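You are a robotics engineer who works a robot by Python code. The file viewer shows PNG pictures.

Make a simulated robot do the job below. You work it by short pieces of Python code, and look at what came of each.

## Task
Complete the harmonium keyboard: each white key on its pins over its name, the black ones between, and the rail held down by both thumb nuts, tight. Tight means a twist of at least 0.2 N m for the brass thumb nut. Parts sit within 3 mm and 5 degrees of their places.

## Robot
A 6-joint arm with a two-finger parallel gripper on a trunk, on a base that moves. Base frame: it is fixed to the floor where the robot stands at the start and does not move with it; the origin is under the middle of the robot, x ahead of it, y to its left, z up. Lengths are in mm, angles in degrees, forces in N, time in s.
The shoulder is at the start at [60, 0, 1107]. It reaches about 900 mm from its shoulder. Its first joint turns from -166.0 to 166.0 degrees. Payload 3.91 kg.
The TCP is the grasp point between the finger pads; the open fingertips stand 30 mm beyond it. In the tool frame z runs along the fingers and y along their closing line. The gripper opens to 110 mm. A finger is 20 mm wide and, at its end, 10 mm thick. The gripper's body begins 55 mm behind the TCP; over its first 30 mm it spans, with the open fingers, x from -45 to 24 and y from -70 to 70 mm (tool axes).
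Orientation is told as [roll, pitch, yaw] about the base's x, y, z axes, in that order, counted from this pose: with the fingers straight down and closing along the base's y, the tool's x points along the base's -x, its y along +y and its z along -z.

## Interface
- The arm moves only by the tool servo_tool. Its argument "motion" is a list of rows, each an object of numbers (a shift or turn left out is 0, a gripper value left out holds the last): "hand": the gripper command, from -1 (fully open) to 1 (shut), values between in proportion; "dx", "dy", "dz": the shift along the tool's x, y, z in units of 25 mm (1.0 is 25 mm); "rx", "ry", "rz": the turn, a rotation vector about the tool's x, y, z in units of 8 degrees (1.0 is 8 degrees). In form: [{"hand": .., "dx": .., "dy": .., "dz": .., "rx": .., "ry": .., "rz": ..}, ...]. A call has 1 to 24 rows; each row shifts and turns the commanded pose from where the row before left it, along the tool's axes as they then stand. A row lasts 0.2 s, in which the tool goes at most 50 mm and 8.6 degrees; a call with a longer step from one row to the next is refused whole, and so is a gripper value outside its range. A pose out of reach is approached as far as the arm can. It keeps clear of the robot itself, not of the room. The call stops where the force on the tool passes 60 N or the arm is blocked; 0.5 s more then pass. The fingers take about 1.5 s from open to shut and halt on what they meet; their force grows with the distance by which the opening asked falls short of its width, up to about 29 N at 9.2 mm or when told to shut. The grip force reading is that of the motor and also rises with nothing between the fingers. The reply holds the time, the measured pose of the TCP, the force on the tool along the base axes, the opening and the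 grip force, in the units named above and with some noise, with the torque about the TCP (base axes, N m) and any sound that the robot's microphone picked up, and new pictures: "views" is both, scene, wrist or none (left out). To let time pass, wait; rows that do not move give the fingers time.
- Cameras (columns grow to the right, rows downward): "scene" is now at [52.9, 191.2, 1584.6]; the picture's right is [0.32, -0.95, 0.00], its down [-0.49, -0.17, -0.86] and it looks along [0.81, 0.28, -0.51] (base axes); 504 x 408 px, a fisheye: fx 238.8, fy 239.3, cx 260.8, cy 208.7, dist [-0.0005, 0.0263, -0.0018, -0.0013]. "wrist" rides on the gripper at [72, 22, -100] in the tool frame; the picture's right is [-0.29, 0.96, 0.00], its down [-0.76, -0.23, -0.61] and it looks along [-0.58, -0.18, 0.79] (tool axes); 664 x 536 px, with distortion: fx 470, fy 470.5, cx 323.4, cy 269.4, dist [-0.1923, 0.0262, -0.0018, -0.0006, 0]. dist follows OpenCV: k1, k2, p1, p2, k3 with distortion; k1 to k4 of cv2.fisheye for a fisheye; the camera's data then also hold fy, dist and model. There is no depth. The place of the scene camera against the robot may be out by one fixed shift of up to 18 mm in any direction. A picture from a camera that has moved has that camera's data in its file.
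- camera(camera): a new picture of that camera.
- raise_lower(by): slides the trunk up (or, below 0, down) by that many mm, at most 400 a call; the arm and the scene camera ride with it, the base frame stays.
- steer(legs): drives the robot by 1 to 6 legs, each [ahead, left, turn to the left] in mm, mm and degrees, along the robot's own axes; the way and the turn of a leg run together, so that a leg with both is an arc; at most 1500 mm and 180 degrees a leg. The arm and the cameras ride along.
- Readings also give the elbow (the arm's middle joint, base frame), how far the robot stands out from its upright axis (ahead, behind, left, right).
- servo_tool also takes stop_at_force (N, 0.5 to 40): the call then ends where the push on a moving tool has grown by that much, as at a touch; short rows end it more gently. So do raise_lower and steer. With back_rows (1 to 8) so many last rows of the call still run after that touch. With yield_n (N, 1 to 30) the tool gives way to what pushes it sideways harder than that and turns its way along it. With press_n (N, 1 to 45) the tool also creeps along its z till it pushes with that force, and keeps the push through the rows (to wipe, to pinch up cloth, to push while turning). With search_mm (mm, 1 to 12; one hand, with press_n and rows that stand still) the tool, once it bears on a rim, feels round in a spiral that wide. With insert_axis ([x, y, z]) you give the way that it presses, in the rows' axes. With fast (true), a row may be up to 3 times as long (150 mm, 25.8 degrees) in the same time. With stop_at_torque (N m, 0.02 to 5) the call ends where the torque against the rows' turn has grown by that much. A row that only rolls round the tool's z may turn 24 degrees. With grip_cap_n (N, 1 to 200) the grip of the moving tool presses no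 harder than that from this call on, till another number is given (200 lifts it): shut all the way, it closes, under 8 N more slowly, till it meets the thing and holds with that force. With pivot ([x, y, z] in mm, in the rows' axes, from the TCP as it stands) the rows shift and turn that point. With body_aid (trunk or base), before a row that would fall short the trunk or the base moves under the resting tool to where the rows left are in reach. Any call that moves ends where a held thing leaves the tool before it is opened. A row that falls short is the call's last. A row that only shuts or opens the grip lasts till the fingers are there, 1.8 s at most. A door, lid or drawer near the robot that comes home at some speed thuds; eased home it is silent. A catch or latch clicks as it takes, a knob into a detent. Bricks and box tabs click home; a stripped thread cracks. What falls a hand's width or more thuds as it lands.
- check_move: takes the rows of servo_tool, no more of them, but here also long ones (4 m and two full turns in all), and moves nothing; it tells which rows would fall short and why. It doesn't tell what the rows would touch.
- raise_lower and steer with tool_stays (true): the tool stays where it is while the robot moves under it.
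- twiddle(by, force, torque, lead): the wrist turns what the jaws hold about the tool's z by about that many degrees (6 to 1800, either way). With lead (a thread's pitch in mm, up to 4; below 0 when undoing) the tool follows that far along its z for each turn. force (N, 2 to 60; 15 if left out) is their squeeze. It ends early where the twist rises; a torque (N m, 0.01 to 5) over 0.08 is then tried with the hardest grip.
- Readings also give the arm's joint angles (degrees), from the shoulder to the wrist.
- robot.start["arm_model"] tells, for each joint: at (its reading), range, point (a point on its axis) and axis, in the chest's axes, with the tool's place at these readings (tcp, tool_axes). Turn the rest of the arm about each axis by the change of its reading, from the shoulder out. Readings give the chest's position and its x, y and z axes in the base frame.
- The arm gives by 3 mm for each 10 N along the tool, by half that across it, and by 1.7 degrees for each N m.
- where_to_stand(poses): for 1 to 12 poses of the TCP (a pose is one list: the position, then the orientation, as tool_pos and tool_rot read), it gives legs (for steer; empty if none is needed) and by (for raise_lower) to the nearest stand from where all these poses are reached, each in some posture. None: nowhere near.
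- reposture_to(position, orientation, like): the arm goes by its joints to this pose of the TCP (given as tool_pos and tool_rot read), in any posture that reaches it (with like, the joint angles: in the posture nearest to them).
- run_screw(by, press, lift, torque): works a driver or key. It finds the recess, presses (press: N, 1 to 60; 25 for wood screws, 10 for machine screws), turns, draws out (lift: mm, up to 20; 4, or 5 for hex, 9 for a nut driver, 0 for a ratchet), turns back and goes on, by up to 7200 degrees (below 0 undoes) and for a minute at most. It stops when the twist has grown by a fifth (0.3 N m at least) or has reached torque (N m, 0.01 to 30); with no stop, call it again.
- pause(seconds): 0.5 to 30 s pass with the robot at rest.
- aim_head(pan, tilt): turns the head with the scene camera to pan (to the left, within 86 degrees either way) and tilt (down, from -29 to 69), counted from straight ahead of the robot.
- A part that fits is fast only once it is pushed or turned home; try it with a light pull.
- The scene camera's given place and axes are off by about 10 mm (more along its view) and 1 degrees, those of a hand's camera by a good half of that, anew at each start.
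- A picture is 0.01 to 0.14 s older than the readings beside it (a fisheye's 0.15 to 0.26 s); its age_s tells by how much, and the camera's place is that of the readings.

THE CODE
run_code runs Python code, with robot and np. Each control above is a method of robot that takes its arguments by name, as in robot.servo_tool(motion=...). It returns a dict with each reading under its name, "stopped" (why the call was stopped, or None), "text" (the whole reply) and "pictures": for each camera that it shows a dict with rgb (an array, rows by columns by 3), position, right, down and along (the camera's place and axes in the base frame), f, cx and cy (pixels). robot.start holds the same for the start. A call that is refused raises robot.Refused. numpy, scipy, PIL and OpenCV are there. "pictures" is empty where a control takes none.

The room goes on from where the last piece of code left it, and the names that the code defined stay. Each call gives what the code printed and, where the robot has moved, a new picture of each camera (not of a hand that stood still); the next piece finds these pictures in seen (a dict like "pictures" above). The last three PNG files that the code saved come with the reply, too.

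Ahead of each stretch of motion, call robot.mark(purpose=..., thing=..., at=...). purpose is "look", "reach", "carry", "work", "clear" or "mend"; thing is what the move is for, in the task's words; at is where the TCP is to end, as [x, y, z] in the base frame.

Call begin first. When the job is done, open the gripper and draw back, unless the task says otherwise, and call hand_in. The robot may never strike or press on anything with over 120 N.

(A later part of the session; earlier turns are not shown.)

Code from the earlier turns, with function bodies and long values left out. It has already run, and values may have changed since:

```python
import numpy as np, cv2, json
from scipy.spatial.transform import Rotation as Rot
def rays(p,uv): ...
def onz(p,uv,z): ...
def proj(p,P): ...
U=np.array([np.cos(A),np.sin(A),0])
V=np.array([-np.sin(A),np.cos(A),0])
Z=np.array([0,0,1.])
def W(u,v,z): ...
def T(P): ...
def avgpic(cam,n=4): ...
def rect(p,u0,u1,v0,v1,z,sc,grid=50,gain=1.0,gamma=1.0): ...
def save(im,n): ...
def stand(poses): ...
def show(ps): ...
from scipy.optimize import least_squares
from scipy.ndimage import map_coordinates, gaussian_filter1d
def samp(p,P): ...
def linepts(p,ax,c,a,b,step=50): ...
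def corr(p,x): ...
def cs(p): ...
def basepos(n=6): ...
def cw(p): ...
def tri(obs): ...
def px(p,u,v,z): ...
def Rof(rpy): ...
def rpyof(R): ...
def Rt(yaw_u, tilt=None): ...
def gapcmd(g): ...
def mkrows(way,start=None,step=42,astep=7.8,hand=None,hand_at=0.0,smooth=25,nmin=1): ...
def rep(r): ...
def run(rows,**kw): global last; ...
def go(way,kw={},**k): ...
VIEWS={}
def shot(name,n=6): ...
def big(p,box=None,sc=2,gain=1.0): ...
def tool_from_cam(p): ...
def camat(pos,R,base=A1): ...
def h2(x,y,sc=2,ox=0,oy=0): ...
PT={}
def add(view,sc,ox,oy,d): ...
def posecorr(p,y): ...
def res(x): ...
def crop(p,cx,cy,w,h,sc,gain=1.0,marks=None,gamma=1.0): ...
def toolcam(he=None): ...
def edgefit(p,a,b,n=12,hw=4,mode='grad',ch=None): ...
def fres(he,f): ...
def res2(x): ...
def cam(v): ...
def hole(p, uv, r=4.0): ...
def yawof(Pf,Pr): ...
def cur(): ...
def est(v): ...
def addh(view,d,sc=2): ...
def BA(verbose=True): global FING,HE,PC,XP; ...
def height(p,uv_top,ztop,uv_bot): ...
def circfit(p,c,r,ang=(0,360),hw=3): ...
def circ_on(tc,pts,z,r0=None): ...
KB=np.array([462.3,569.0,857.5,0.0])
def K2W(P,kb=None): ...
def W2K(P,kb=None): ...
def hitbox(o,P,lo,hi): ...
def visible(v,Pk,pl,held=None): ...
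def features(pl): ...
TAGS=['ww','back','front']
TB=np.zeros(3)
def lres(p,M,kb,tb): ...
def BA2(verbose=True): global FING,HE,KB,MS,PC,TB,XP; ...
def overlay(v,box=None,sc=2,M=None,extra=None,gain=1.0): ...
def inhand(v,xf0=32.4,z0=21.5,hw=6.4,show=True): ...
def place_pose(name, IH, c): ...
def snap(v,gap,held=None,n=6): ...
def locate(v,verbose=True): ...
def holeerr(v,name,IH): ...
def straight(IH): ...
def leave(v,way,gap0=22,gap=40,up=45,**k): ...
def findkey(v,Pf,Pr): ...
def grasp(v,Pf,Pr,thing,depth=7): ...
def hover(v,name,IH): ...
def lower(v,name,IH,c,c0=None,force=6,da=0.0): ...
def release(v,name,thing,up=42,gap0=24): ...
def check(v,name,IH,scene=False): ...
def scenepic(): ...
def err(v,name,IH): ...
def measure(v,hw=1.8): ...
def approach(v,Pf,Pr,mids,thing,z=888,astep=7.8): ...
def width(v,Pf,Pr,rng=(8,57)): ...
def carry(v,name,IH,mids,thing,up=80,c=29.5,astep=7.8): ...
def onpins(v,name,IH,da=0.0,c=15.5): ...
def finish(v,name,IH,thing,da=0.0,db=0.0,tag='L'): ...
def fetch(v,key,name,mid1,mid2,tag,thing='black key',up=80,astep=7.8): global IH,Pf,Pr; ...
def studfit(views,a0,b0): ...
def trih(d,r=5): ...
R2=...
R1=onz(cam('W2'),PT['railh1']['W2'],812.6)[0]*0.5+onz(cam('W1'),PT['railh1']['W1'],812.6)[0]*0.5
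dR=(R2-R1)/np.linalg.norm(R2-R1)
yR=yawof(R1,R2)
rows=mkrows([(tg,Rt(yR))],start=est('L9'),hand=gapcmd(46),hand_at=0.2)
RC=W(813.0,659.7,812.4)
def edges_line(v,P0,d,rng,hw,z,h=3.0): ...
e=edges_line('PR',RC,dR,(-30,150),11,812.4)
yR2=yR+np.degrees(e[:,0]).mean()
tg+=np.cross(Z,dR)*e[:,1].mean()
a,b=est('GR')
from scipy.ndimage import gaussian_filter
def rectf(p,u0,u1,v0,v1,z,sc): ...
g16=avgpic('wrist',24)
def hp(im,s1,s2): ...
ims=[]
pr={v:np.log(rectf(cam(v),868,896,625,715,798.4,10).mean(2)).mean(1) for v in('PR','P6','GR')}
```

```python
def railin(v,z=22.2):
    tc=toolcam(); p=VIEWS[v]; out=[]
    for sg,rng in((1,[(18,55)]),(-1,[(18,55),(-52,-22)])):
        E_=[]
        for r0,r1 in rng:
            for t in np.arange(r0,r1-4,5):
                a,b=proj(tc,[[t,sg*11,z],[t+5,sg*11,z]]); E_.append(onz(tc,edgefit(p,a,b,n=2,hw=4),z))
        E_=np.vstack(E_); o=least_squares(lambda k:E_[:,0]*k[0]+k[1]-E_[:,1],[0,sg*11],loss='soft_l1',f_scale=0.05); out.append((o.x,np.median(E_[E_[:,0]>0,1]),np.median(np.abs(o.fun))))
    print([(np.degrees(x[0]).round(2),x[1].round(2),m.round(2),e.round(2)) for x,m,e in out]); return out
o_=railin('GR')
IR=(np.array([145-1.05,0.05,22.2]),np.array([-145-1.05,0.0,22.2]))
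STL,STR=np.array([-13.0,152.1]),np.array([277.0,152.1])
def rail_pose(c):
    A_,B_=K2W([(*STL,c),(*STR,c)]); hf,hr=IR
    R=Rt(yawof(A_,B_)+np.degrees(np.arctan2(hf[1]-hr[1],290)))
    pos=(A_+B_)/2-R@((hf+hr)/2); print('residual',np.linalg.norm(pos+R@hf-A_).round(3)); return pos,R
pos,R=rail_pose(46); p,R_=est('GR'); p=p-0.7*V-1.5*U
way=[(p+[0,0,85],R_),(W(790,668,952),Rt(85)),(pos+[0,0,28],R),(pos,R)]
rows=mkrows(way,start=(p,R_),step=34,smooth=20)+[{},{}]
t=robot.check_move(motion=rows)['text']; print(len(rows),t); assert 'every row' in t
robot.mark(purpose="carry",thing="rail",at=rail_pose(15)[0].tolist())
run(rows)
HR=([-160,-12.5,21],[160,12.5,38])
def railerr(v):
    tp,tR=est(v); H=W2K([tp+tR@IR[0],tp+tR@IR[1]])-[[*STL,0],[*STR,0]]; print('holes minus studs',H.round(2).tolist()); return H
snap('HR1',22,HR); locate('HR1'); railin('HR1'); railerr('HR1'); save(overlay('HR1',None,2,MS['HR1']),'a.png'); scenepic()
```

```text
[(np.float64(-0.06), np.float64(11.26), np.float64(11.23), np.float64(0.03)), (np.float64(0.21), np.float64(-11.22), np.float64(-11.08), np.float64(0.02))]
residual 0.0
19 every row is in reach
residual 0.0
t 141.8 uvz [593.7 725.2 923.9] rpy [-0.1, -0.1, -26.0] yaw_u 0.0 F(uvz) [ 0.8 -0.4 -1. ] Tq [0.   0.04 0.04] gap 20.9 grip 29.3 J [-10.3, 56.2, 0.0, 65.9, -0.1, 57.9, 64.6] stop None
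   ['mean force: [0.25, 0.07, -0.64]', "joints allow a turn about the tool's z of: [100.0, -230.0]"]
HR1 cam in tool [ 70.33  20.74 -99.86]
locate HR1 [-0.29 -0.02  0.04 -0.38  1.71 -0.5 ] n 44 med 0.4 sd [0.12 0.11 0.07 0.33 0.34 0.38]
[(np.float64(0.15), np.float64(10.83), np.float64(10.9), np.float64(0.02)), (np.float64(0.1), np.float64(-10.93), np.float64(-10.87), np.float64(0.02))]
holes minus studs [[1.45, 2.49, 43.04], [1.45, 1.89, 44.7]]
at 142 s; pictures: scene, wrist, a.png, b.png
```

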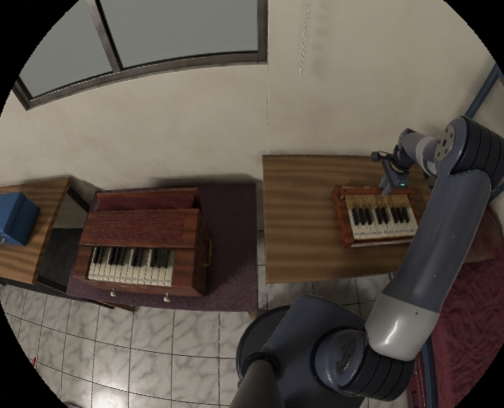

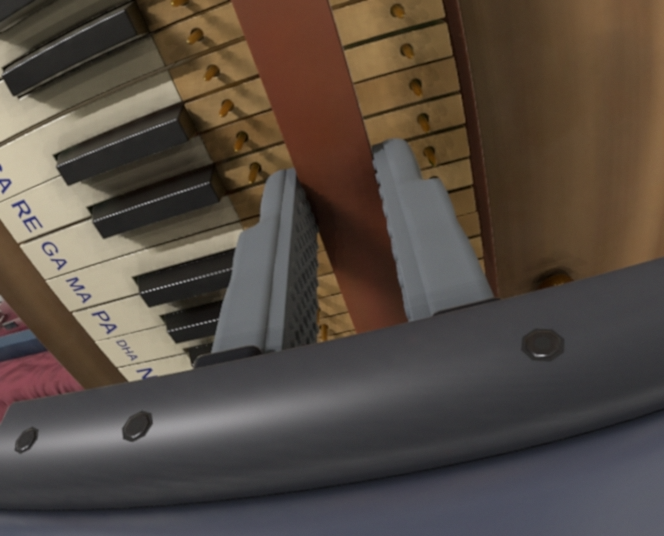

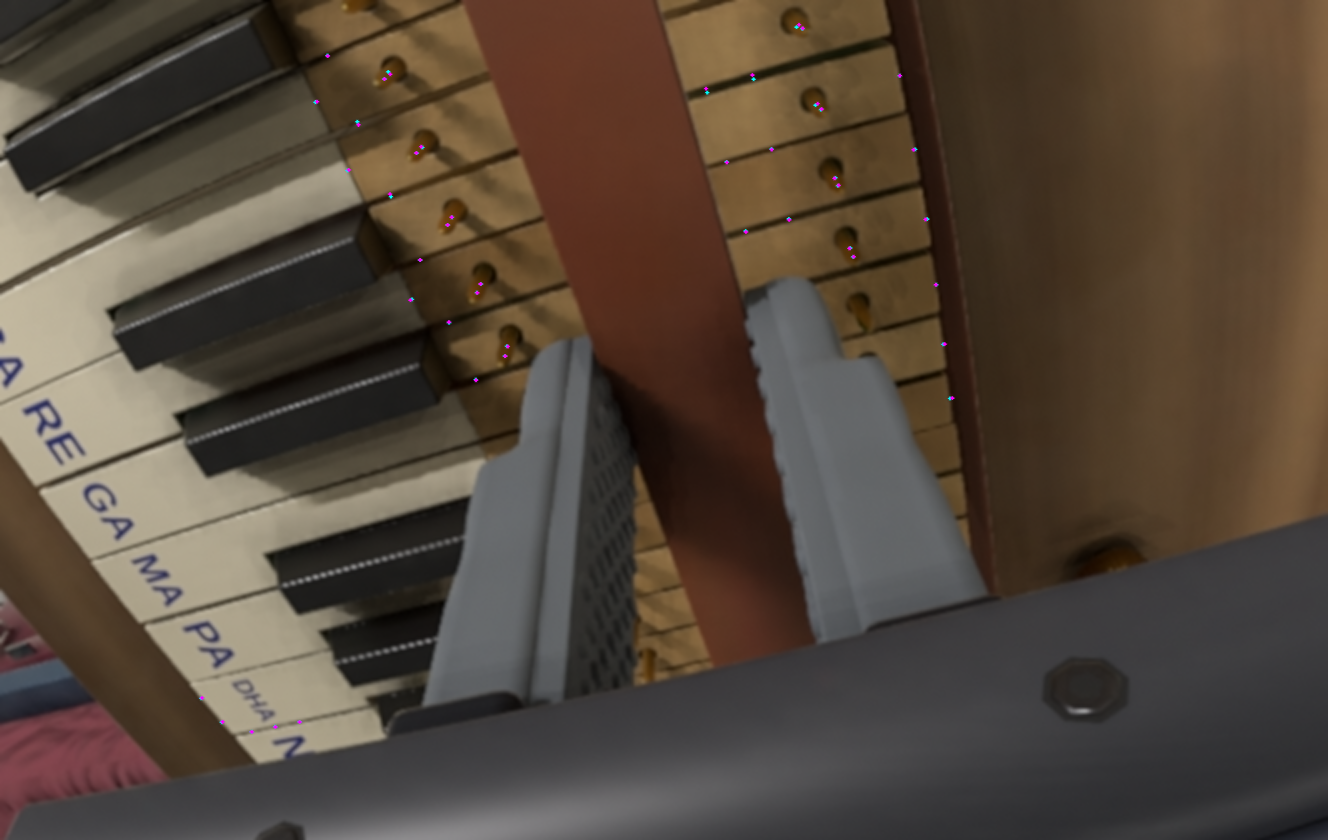

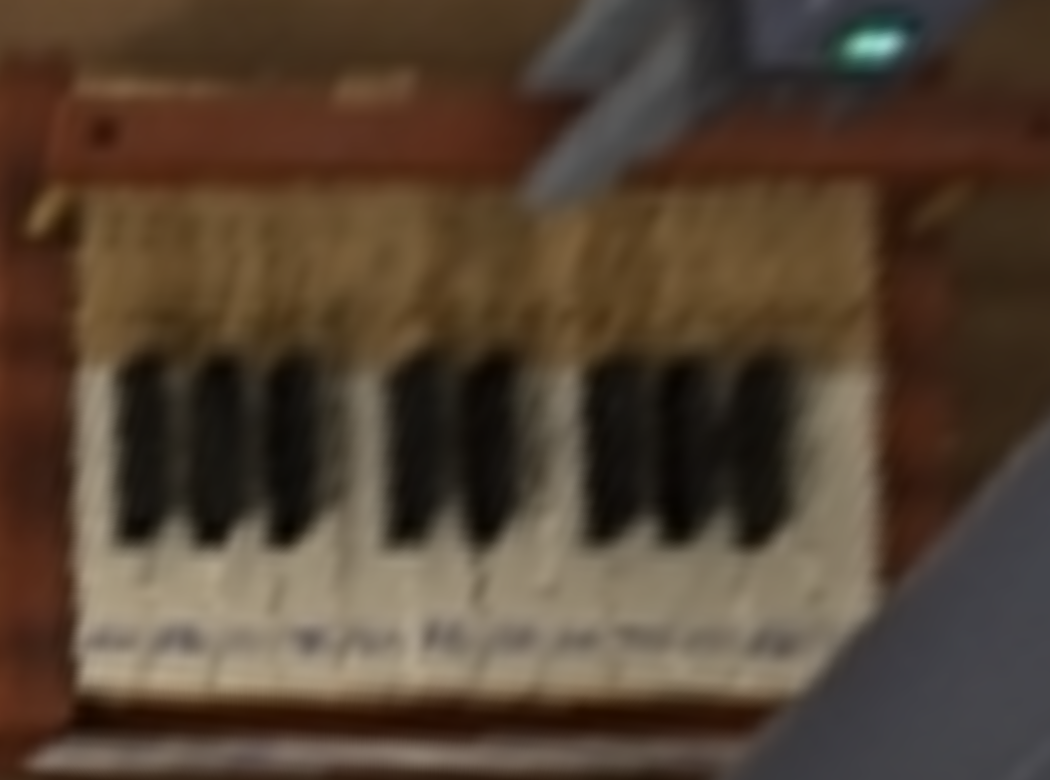

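```python
# true places of seams and ends, from the last close views
OFF={}
acc={}
for v in('L9','L8','Hx9bc','Hx9e','Hx9ed'):
    p=cam(v)
    for X,q,n,tag,D in MS[v]:
        if tag in('seam','back','ww'):
            if v!='L9' and 94<X[0]<122: continue
            P=W2K(onz(p,q,KB[2]+X[2]))[0]
            acc.setdefault((tag,round(X[0],1)),[]).append((X[1],(P[0]-X[0]) if tag=='seam' else P[1]-X[1]-TB[TAGS.index(tag)]))
for k,L in acc.items():
    L=np.array(L)
    OFF[k]=np.polyfit(L[:,0]-152,L[:,1],1) if k[0]=='seam' and np.ptp(L[:,0])>25 else np.array([0,np.median(L[:,1])])
print({k:v.round(3).tolist() for k,v in OFF.items() if k[0]=='seam' and 60<k[1]<190})
_features=features
def features(pl):
    F=[]
    for kind,X,D,tag in _features(pl):
        X=np.array(X,float); o=OFF.get((tag,round(X[0],1)))
        if tag=='seam' and o is not None: X[0]+=np.polyval(o,X[1]-152)
        elif tag in('back','ww'):
            if o is not None: X[1]+=o[1]
            elif 88<X[0]<205: continue
        F.append((kind,X,D,tag))
        if tag=='seam' and X[1] in(136,176):
            X2=X.copy(); X2[1]={136:129,176:194}[X[1]]
            if o is not None: X2[0]+=o[0]*(X2[1]-X[1])
            F.append((kind,X2,D,tag))
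    return F
IR=(np.array([145-1.05,0.25,22.2]),np.array([-145-1.05,-0.25,22.2]))
locate('HR1'); railerr('HR1')
pos,R=rail_pose(43.5)
go([(pos,R)],start=est('HR1'),nmin=2)
snap('HR2',22,HR); locate('HR2'); railerr('HR2'); save(overlay('HR2',None,2,MS['HR2']),'a.png')
```

```text
{('seam', np.float64(62.9)): [0.001, -0.095], ('seam', np.float64(75.4)): [0.001, -0.113], ('seam', np.float64(88.0)): [-0.008, 0.228], ('seam', np.float64(101.2)): [0.0, 0.334], ('seam', np.float64(114.4)): [-0.002, 0.02], ('seam', np.float64(127.6)): [-0.005, 0.017], ('seam', np.float64(140.8)): [-0.007, -0.198], ('seam', np.float64(154.0)): [-0.002, 0.006], ('seam', np.float64(166.6)): [0.002, 0.086], ('seam', np.float64(179.1)): [-0.002, 0.116]}
locate HR1 [-0.25 -0.02  0.09 -0.44  1.59 -0.29] n 52 med 0.29 sd [0.11 0.11 0.07 0.32 0.33 0.35]
holes minus studs [[1.43, 2.6, 43.25], [1.43, 1.75, 44.82]]
residual 0.0
t 142.3 uvz [591.1 720.9 924.6] rpy [0.3, -0.1, -25.7] yaw_u 0.3 F(uvz) [ 0.1 -0.5  0. ] Tq [-0.    0.03  0.03] gap 20.9 grip 29.4 J [-10.3, 55.7, 0.0, 67.0, 0.1, 56.9, 64.0] stop None
   ["joints allow a turn about the tool's z of: [100.0, -230.0]"]
HR2 cam in tool [ 69.37  21.88 -99.51]
locate HR2 [-0.29 -0.01  0.06 -0.    2.15 -1.18] n 50 med 0.3 sd [0.11 0.11 0.07 0.31 0.33 0.34]
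holes minus studs [[0.11, -0.63, 42.66], [0.1, 0.66, 44.47]]
at 142 s; pictures: scene, wrist, a.png
```

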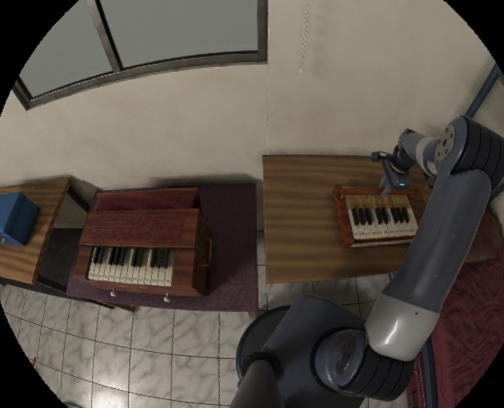

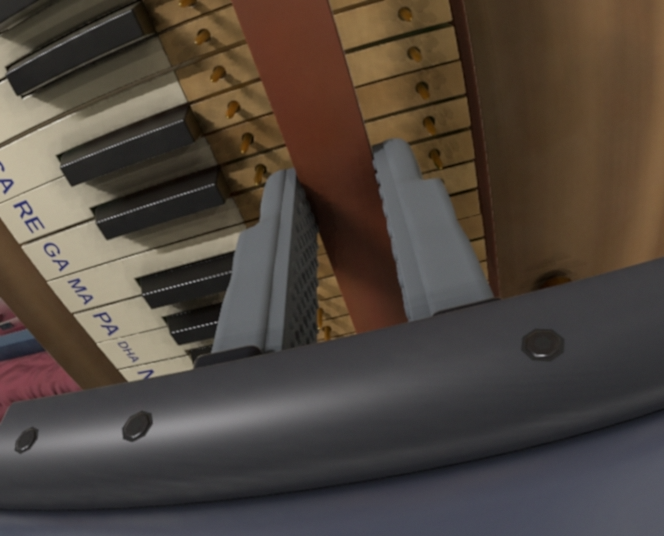

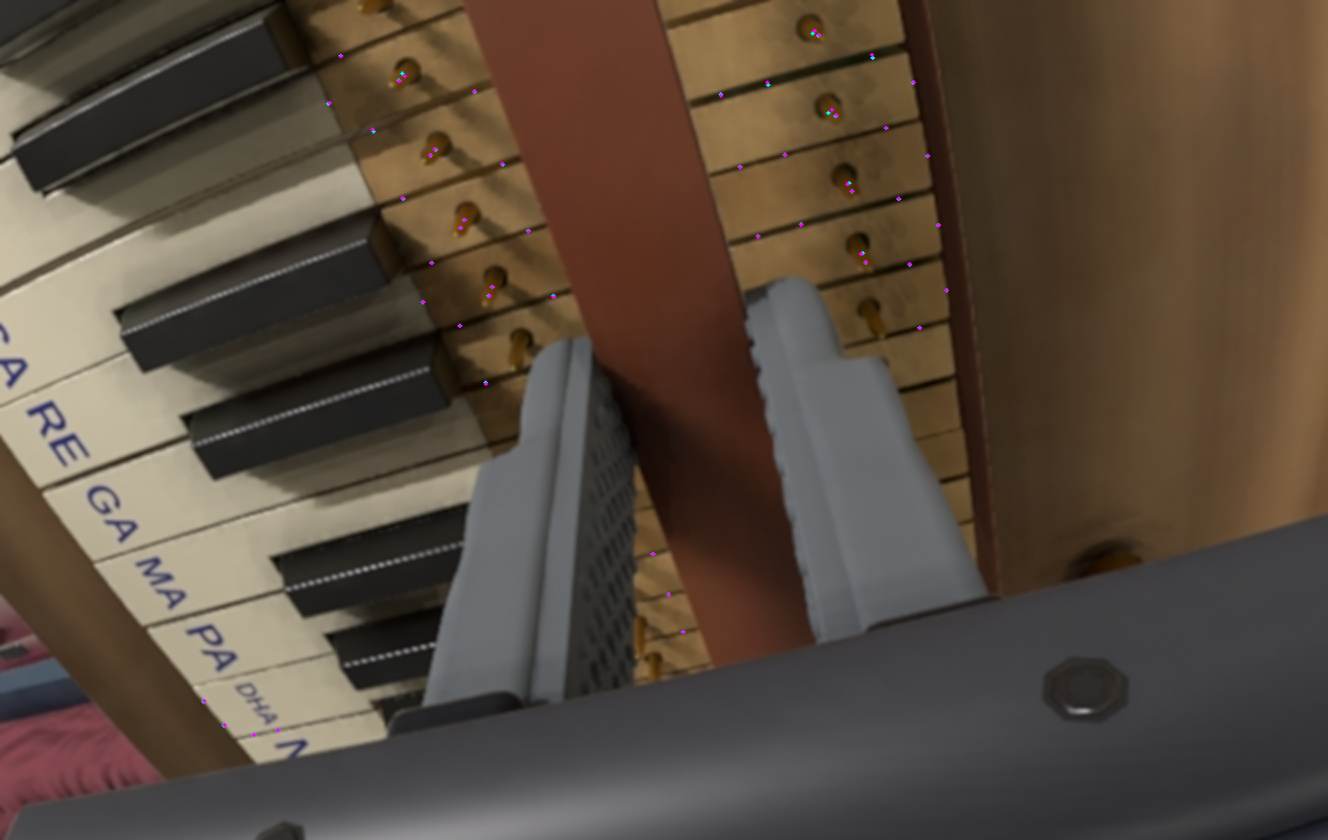

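```python
p,R_=est('HR2'); pos,R=rail_pose(43.0)
Rm=R_@Rot.from_rotvec(Rot.from_matrix(R_.T@R).as_rotvec()*0.7).as_matrix()
go([(pos,Rm)],start=(p,R_),nmin=2)
snap('HR3',22,HR); locate('HR3'); H=railerr('HR3')
if np.linalg.norm(H[:,:2],axis=1).max()<0.75:
    p,R_=est('HR3'); tg=p.copy(); tg[2]-=H[:,2].mean()-31
    run(mkrows([(tg,R_)],start=(p,R_),step=3),stop_at_force=4)
    snap('HR4',22,HR); locate('HR4'); H=railerr('HR4'); railin('HR4')
Sx=avgpic('scene',8); save(rect(cs(Sx),420,790,660,790,KB[2]+H[:,2].mean(),3.6,grid=0,gain=1.8),'b.png')
```

```text
residual 0.0
t 143.2 uvz [591.6 721.9 923. ] rpy [0.2, 0.6, -26.1] yaw_u -0.1 F(uvz) [0.5 0.  0. ] Tq [0.01 0.   0.  ] gap 20.9 grip 29.2 J [-10.2, 55.9, 0.0, 66.9, 0.6, 57.2, 64.1] stop None
   ["joints allow a turn about the tool's z of: [100.0, -230.0]"]
HR3 cam in tool [ 70.64  21.93 -99.59]
locate HR3 [-0.18 -0.02 -0.03 -1.02  1.02 -1.15] n 49 med 0.28 sd [0.11 0.11 0.08 0.31 0.35 0.31]
holes minus studs [[-1.0, 0.15, 42.64], [-1.0, -1.0, 41.86]]
at 143 s; pictures: scene, wrist, b.png
```

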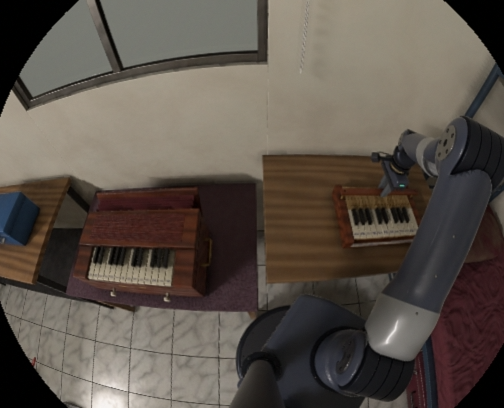

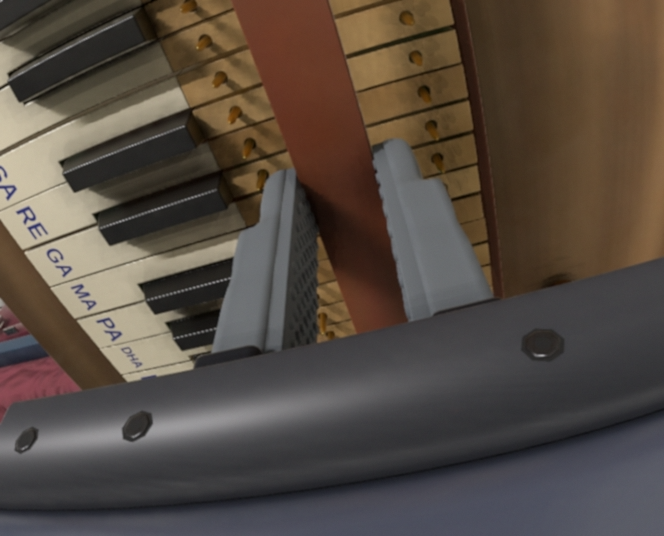

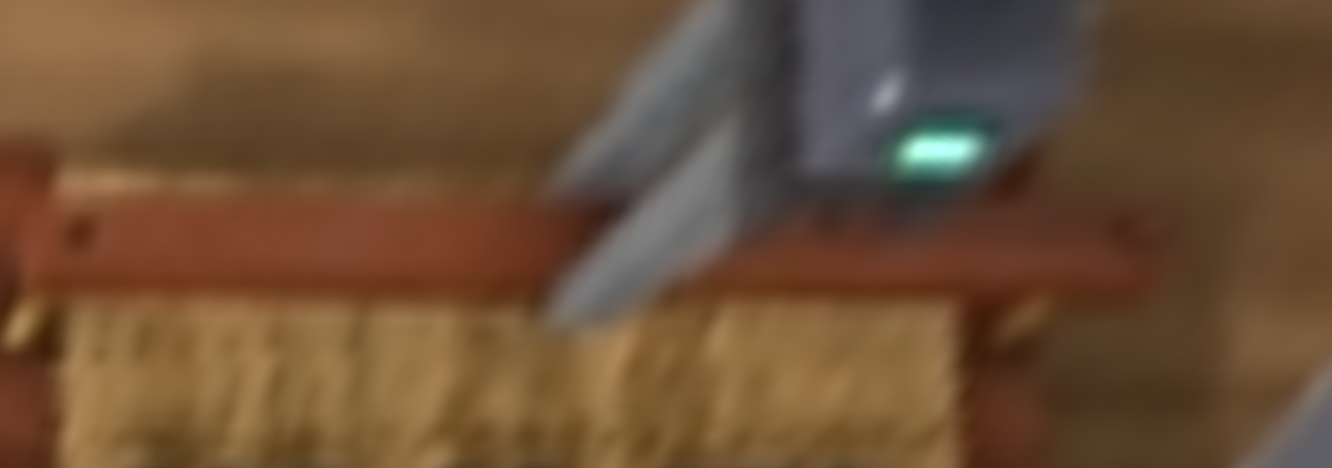

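```python
def nudge(v,du,dv,dz,dyaw=0.0,**kw):
    p,R_=est(v); R=Rot.from_rotvec([0,0,np.radians(dyaw)]).as_matrix()@R_
    return run(mkrows([(p+W(du,dv,dz),R)],start=(p,R_),nmin=2,step=3),**kw)
nudge('HR3',0.85,0.35,-0.3,0.1)
snap('HR4',22,HR); locate('HR4'); H=railerr('HR4')
if np.linalg.norm(H[:,:2],axis=1).max()<0.9:
    nudge('HR4',0,0,32-H[:,2].mean(),stop_at_force=4)
    snap('HR5',22,HR); locate('HR5'); H=railerr('HR5'); railin('HR5')
Sx=avgpic('scene',8); save(rect(cs(Sx),420,790,660,790,KB[2]+H[:,2].mean(),3.6,grid=0,gain=1.8),'b.png')
```

```text
t 143.8 uvz [591.5 720.4 922.8] rpy [0.2, 0.6, -25.9] yaw_u 0.1 F(uvz) [-0.4 -0.2 -1.3] Tq [ 0.    0.01 -0.01] gap 20.9 grip 28.9 J [-10.0, 56.0, 0.0, 66.8, 0.6, 57.3, 63.8] stop None
   ["joints allow a turn about the tool's z of: [100.0, -230.0]"]
HR4 cam in tool [  69.62   22.75 -100.1 ]
locate HR4 [-0.22 -0.02  0.04 -0.35  1.33 -1.54] n 52 med 0.31 sd [0.11 0.11 0.07 0.31 0.34 0.32]
holes minus studs [[0.26, -0.61, 42.62], [0.26, -1.0, 41.7]]
at 144 s; pictures: scene, wrist, b.png
```

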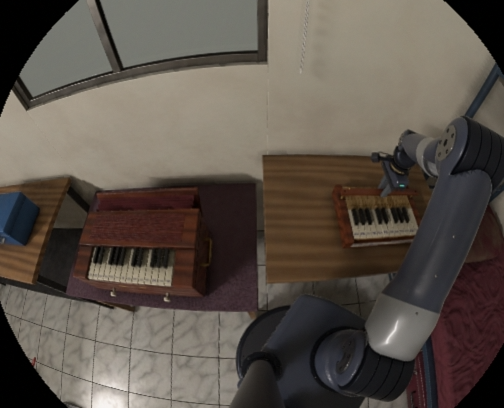

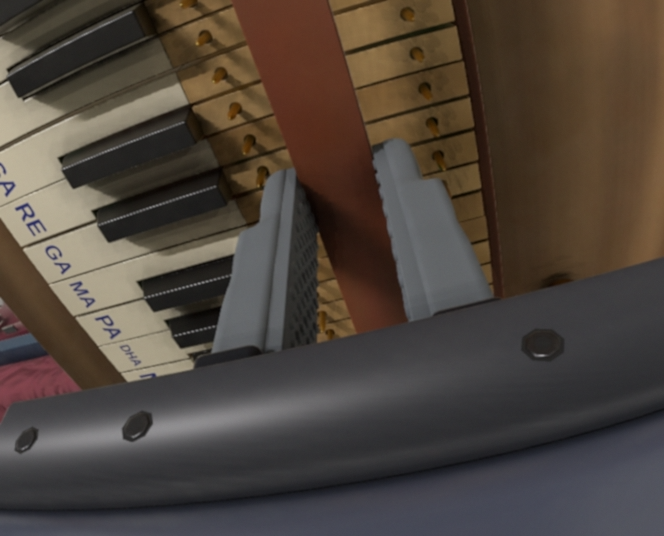

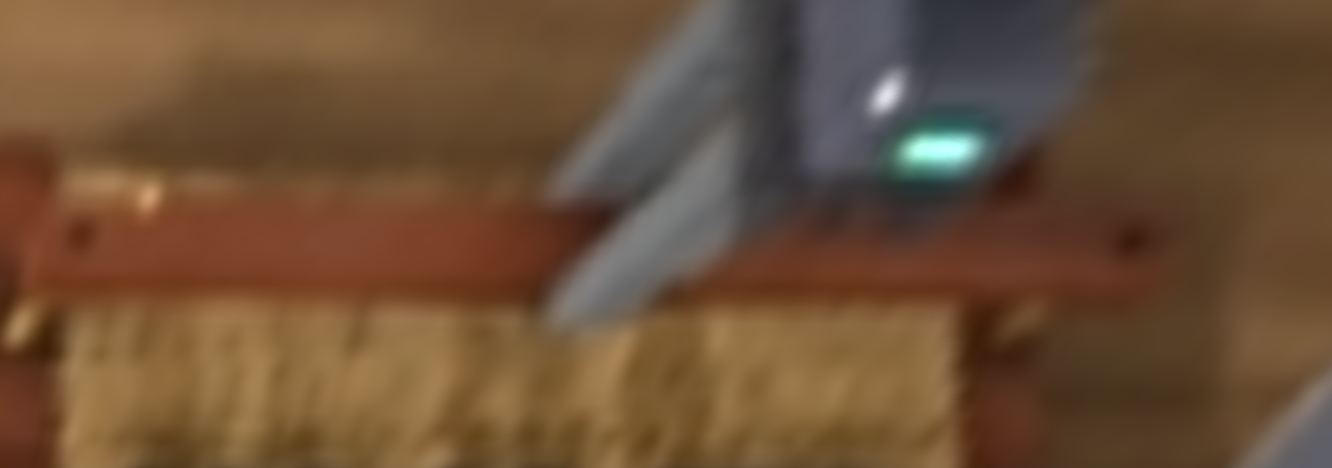

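```python
p,R_=est('HR4'); p1=p+W(-0.15,1.0,-0.3); p2=p1+[0,0,-9.5]
run(mkrows([(p1,R_)],start=(p,R_),nmin=2)+mkrows([(p2,R_)],start=(p1,R_),step=2.5),stop_at_force=4)
snap('HR5',22,HR); locate('HR5'); H=railerr('HR5'); railin('HR5')
Sx=avgpic('scene',8); save(rect(cs(Sx),420,790,660,790,KB[2]+H[:,2].mean(),3.6,grid=0,gain=1.8),'b.png')
```

```text
t 145.6 uvz [591.8 723.2 913.2] rpy [0.1, 0.5, -25.9] yaw_u 0.1 F(uvz) [-0.2 -0.2 -0.2] Tq [-0.04  0.07  0.05] gap 20.9 grip 28.9 J [-10.1, 57.1, 0.0, 66.5, 0.6, 56.5, 63.8] stop None
   ["joints allow a turn about the tool's z of: [100.0, -230.0]"]
HR5 cam in tool [ 70.43  21.64 -98.35]
locate HR5 [-0.26 -0.03  0.01 -0.43  1.02  0.28] n 48 med 0.49 sd [0.14 0.11 0.08 0.31 0.39 0.32]
holes minus studs [[-0.37, 0.69, 32.99], [-0.37, 0.95, 31.96]]
[(np.float64(0.05), np.float64(10.81), np.float64(10.82), np.float64(0.04)), (np.float64(0.09), np.float64(-10.92), np.float64(-10.88), np.float64(0.03))]
at 146 s; pictures: scene, wrist, b.png
```

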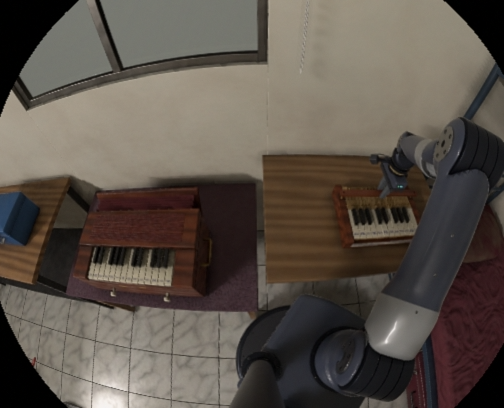

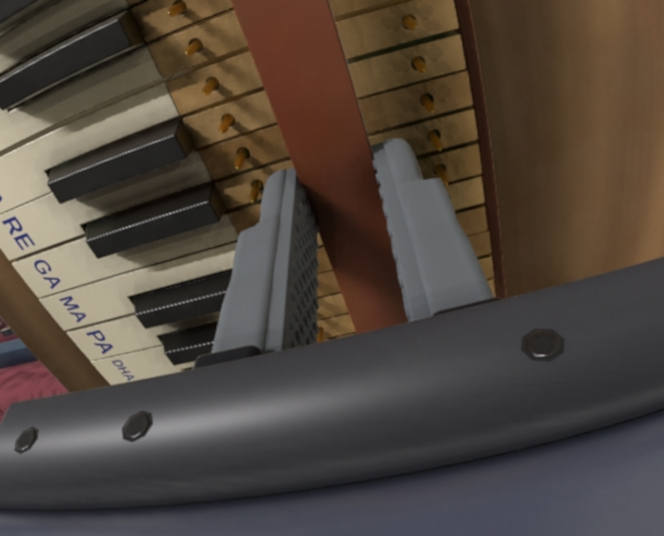

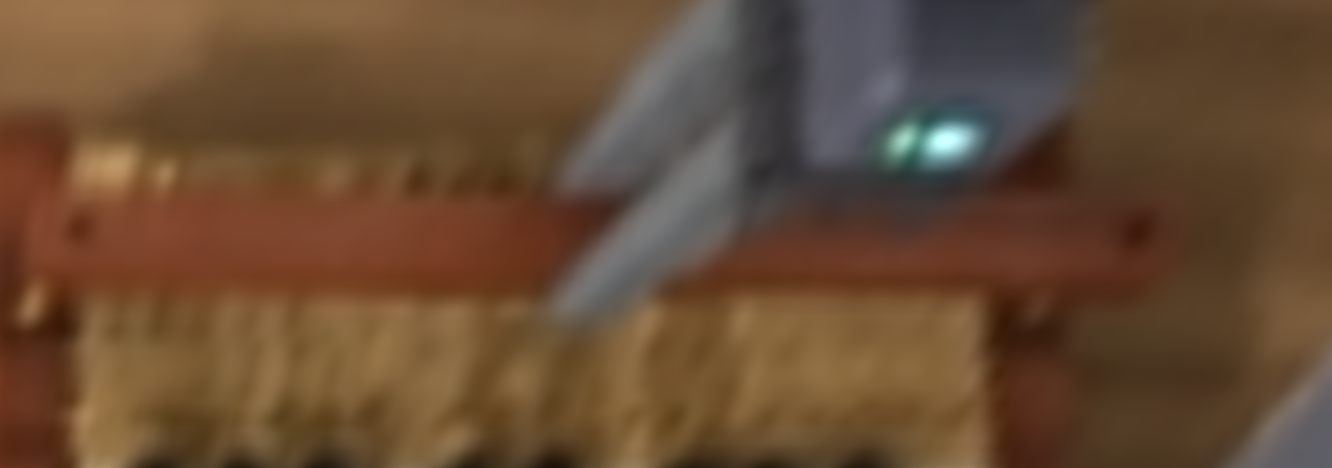

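```python
p,R_=est('HR5'); p2=p+W(0.2,-0.6,-19.5)
run(mkrows([(p2,R_)],start=(p,R_),step=3.5),stop_at_force=5)
snap('HR6',22,HR); locate('HR6'); H=railerr('HR6'); railin('HR6')
Sx=avgpic('scene',8); save(rect(cs(Sx),420,790,660,790,KB[2]+H[:,2].mean(),3.6,grid=0,gain=1.8),'b.png')
```

```text
t 147.3 uvz [592.6 720.6 893.4] rpy [0.2, 0.5, -26.0] yaw_u 0.0 F(uvz) [-0.3  0.5 -0.6] Tq [0.01 0.   0.  ] gap 20.9 grip 29.0 J [-10.0, 58.9, 0.0, 66.8, 0.6, 54.3, 63.8] stop None
   ["joints allow a turn about the tool's z of: [100.0, -230.0]"]
HR6 cam in tool [  71.87   22.03 -100.8 ]
locate HR6 [-0.05 -0.06 -0.05  1.15  0.69 -1.08] n 44 med 0.46 sd [0.12 0.13 0.08 0.31 0.32 0.25]
holes minus studs [[0.31, -0.55, 14.41], [0.31, -0.82, 12.69]]
[(np.float64(0.04), np.float64(11.17), np.float64(11.2), np.float64(0.01)), (np.float64(0.03), np.float64(-10.93), np.float64(-10.92), np.float64(0.08))]
at 147 s; pictures: scene, wrist, b.png
```

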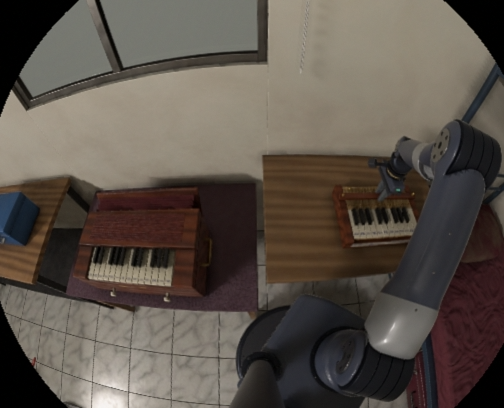

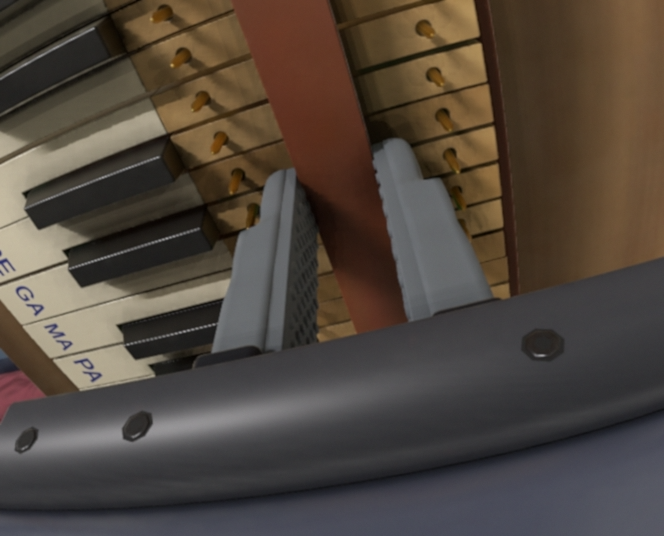

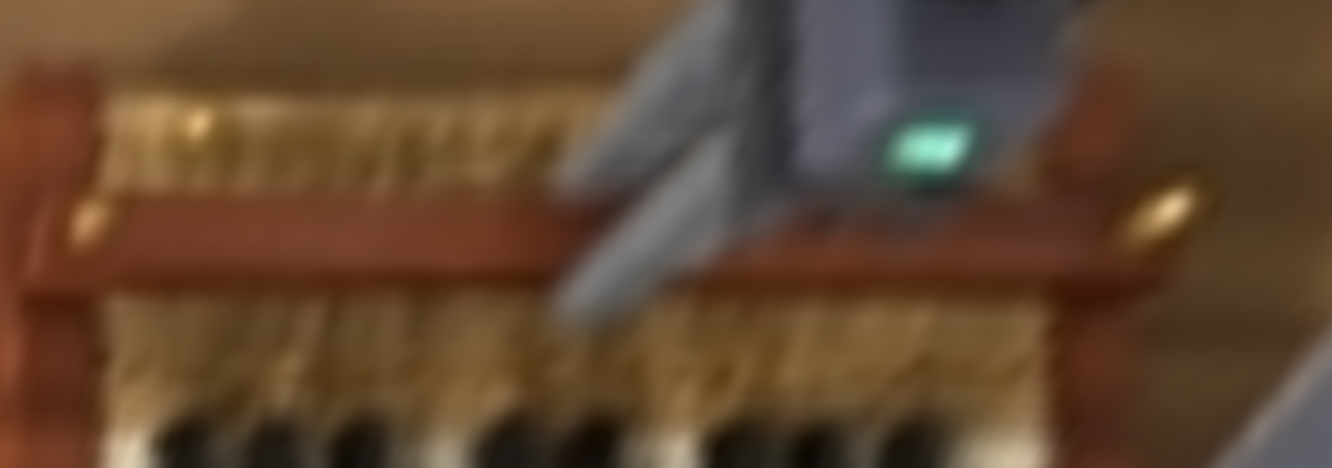

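```python
p,R_=est('HR6')
run(mkrows([(p+[0,0,-3.0],R_)],start=(p,R_),step=1.5),stop_at_force=3)
snap('HR7',22,HR); locate('HR7'); H=railerr('HR7')
p,R_=est('HR7')
robot.mark(purpose="clear",thing="rail",at=(p+[0,0,55]).tolist())
run([{'hand':gapcmd(29)}]+mkrows([(p+[0,0,55],R_)],start=(p,R_),step=25))
RAILBOX=True
_visible=visible
def visible(v,Pk,pl,held=None):
    ok=_visible(v,Pk,pl,held)
    if VIEWS[v].get('rail'):
        o=W2K(cam(v)['position'])[0]; ok&=~hitbox(o,Pk,[-26,139.5,-1],[290,164.5,15])
        ok&=~((Pk[:,1]>139)&(Pk[:,1]<165))
    return ok
snap('LR',29)['rail']=True; locate('LR'); save(overlay('LR',None,2,MS['LR']),'a.png')
```

```text
t 148.4 uvz [593.3 721.4 892.6] rpy [0.1, 0.4, -26.1] yaw_u -0.1 F(uvz) [-0.5 -0.9  0.3] Tq [-0.01 -0.09 -0.06] gap 20.9 grip 29.2 J [-10.2, 59.1, 0.0, 66.8, 0.4, 54.1, 64.0] stop stopped in row 2: the force on the tool changed by as much as was asked; the commanded pose now lies on the row's line, as far along as the tool got
   ["joints allow a turn about the tool's z of: [100.0, -230.0]", "stopped in row 2: the force on the tool changed by as much as was asked; the commanded pose now lies on the row's line, as far along as the tool got"]
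HR7 cam in tool [ 71.85  22.67 -99.96]
locate HR7 [-0.14 -0.1  -0.04 -0.69  0.18 -0.9 ] n 49 med 0.46 sd [0.16 0.14 0.08 0.34 0.4  0.27]
holes minus studs [[-0.05, -0.09, 12.52], [-0.05, -0.51, 11.93]]
t 150.1 uvz [591.7 720.7 946. ] rpy [0.0, 0.4, -26.1] yaw_u -0.1 F(uvz) [-0.4 -0.3  0.9] Tq [-0.04 -0.01 -0.01] gap 29.2 grip 0.0 J [-10.2, 53.5, 0.0, 66.4, 0.4, 60.1, 64.1] stop None
   ["joints allow a turn about the tool's z of: [100.0, -230.0]"]
LR cam in tool [  71.24   22.35 -102.71]
locate LR [-0.31 -0.    0.09  0.03  0.96 -1.48] n 81 med 0.26 sd [0.12 0.1  0.06 0.31 0.4  0.37]
at 150 s; pictures: scene, wrist, a.png
```

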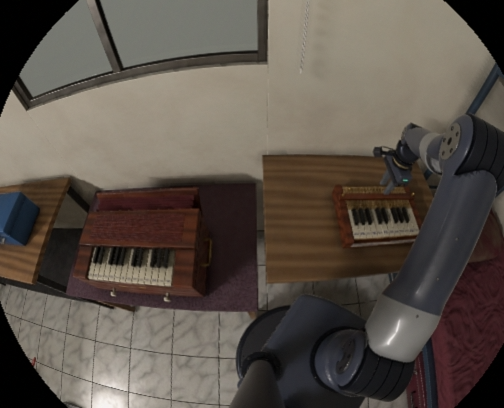

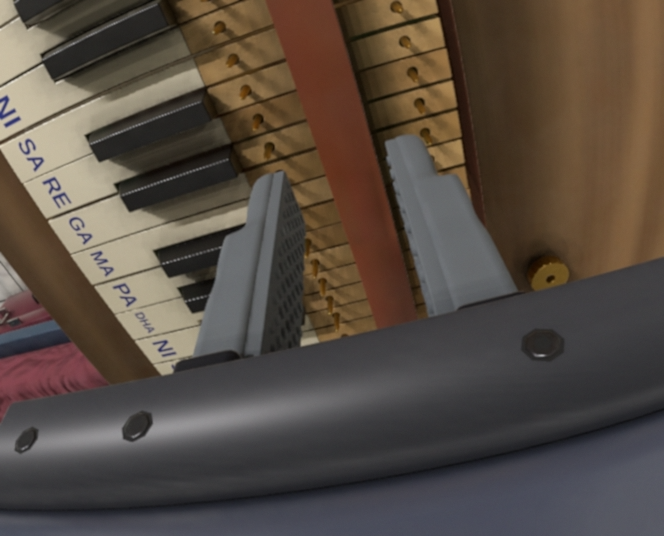

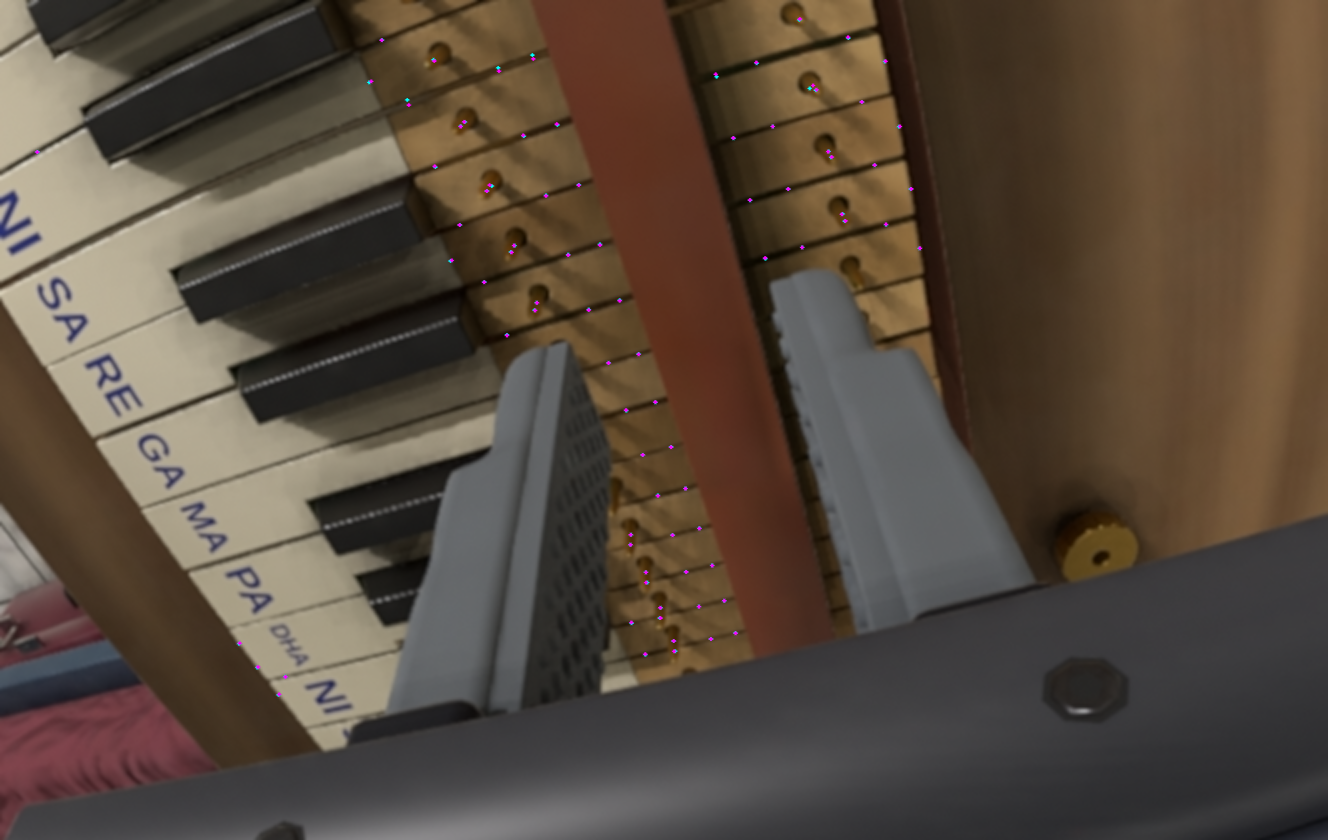

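```python
N1=onz(cam('W2'),PT['nut1']['W2'],813.4)[0]*0.5+onz(cam('W1'),PT['nut1']['W1'],813.4)[0]*0.5; print(T(N1))
tg=N1.copy(); tg[2]=880
rows=mkrows([(W(840,547,935),Rt(55)),(tg,Rt(60))],start=est('LR'),hand=gapcmd(46),hand_at=0.2,smooth=20); t=robot.check_move(motion=rows)['text']; print(len(rows),t); assert 'every' in t
robot.mark(purpose="reach",thing="thumb nut",at=[N1[0],N1[1],833])
run(rows)
snap('PN1',46); q=proj(cam('PN1'),N1)[0]; save(crop(VIEWS['PN1'],*q,130,130,7,1.4,q),'a.png')
```

```text
[877.20892017 521.77996305 813.4       ]
10 every row is in reach
t 153.2 uvz [876.1 524.4 877.7] rpy [0.6, 0.1, 34.4] yaw_u 60.4 F(uvz) [ 0.   0.4 -0.6] Tq [0.   0.   0.01] gap 46.1 grip 0.0 J [24.4, 67.4, 0.0, 51.9, 0.5, 61.0, -30.8] stop None
   ["joints allow a turn about the tool's z of: [200.0, -140.0]"]
PN1 cam in tool [  71.72   20.46 -100.17]
at 153 s; pictures: scene, wrist, a.png
```

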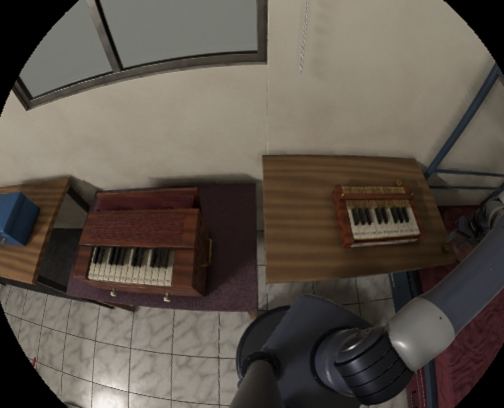

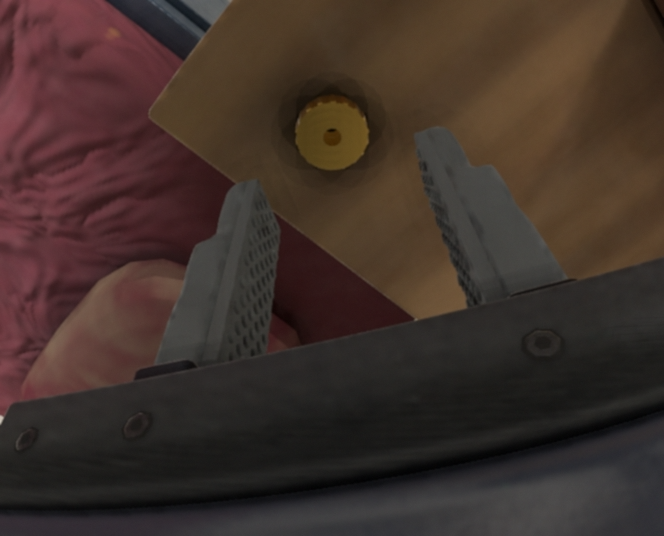

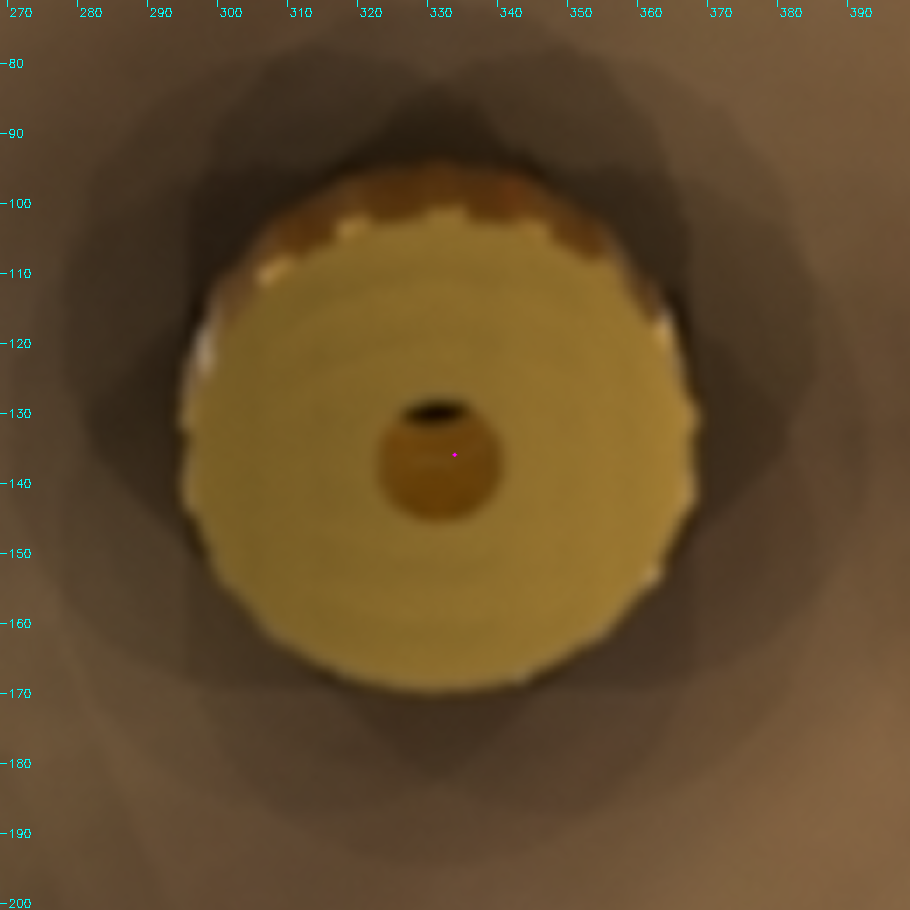

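```python
def nutfit(p,pic,c,r_px,z,n=(0,360)):
    # bore centre on the plane z
    pts=[]; g=pic['rgb'][...,1]
    for a in np.radians(np.arange(n[0],n[1],10)):
        rs=np.arange(r_px-3.5,r_px+3.5,0.1); d=np.array([np.cos(a),np.sin(a)]); q=np.array(c)+rs[:,None]*d
        pr=gaussian_filter1d(map_coordinates(g,[q[:,1],q[:,0]],order=3),4,order=1); pts.append(q[np.argmax(pr)])
    return circ_on(p,np.array(pts),z)
x=nutfit(cam('PN1'),VIEWS['PN1'],(331.7,137),8.8,813.4); print(x)
rim=onz(cam('PN1'),[(294.6,131),(294.7,141.5),(368.8,131),(368.8,141.5),(330,170.3),(343,168.7),(333,100.3),(308,162)],813.4); print(np.linalg.norm(rim[:,:2]-x[:2],axis=1).round(2))
N1=np.r_[x[:2],813.4]; print(T(N1))
tg=N1+[0,0,20]
robot.mark(purpose="reach",thing="thumb nut",at=tg.tolist())
run(mkrows([(tg,Rt(60))],start=est('PN1'),step=20,hand=gapcmd(40))+[{},{'hand':1}])
snap('GN1',25); q=proj(toolcam(),[0,0,20])[0]; save(crop(VIEWS['GN1'],*q,170,150,6,1.4,q),'a.png')
```

```text
[1017.82600802   83.82573547    3.29585898]
[13.64 13.6  13.6  13.7  13.3  13.39 13.7  13.17]
[878.06917239 521.52762633 813.4       ]
t 155.1 uvz [875.9 520.6 832.7] rpy [-0.3, 0.0, 33.8] yaw_u 59.8 F(uvz) [-0.8 -0.4 -0.6] Tq [ 0.03  0.01 -0.01] gap 23.4 grip 28.8 J [24.4, 71.9, 0.0, 51.6, -0.1, 56.3, -30.0] stop None
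   ['mean force: [0.03, 0.01, 0.02]', "joints allow a turn about the tool's z of: [200.0, -140.0]"]
GN1 cam in tool [ 69.88  21.83 -99.82]
at 155 s; pictures: scene, wrist, a.png
```

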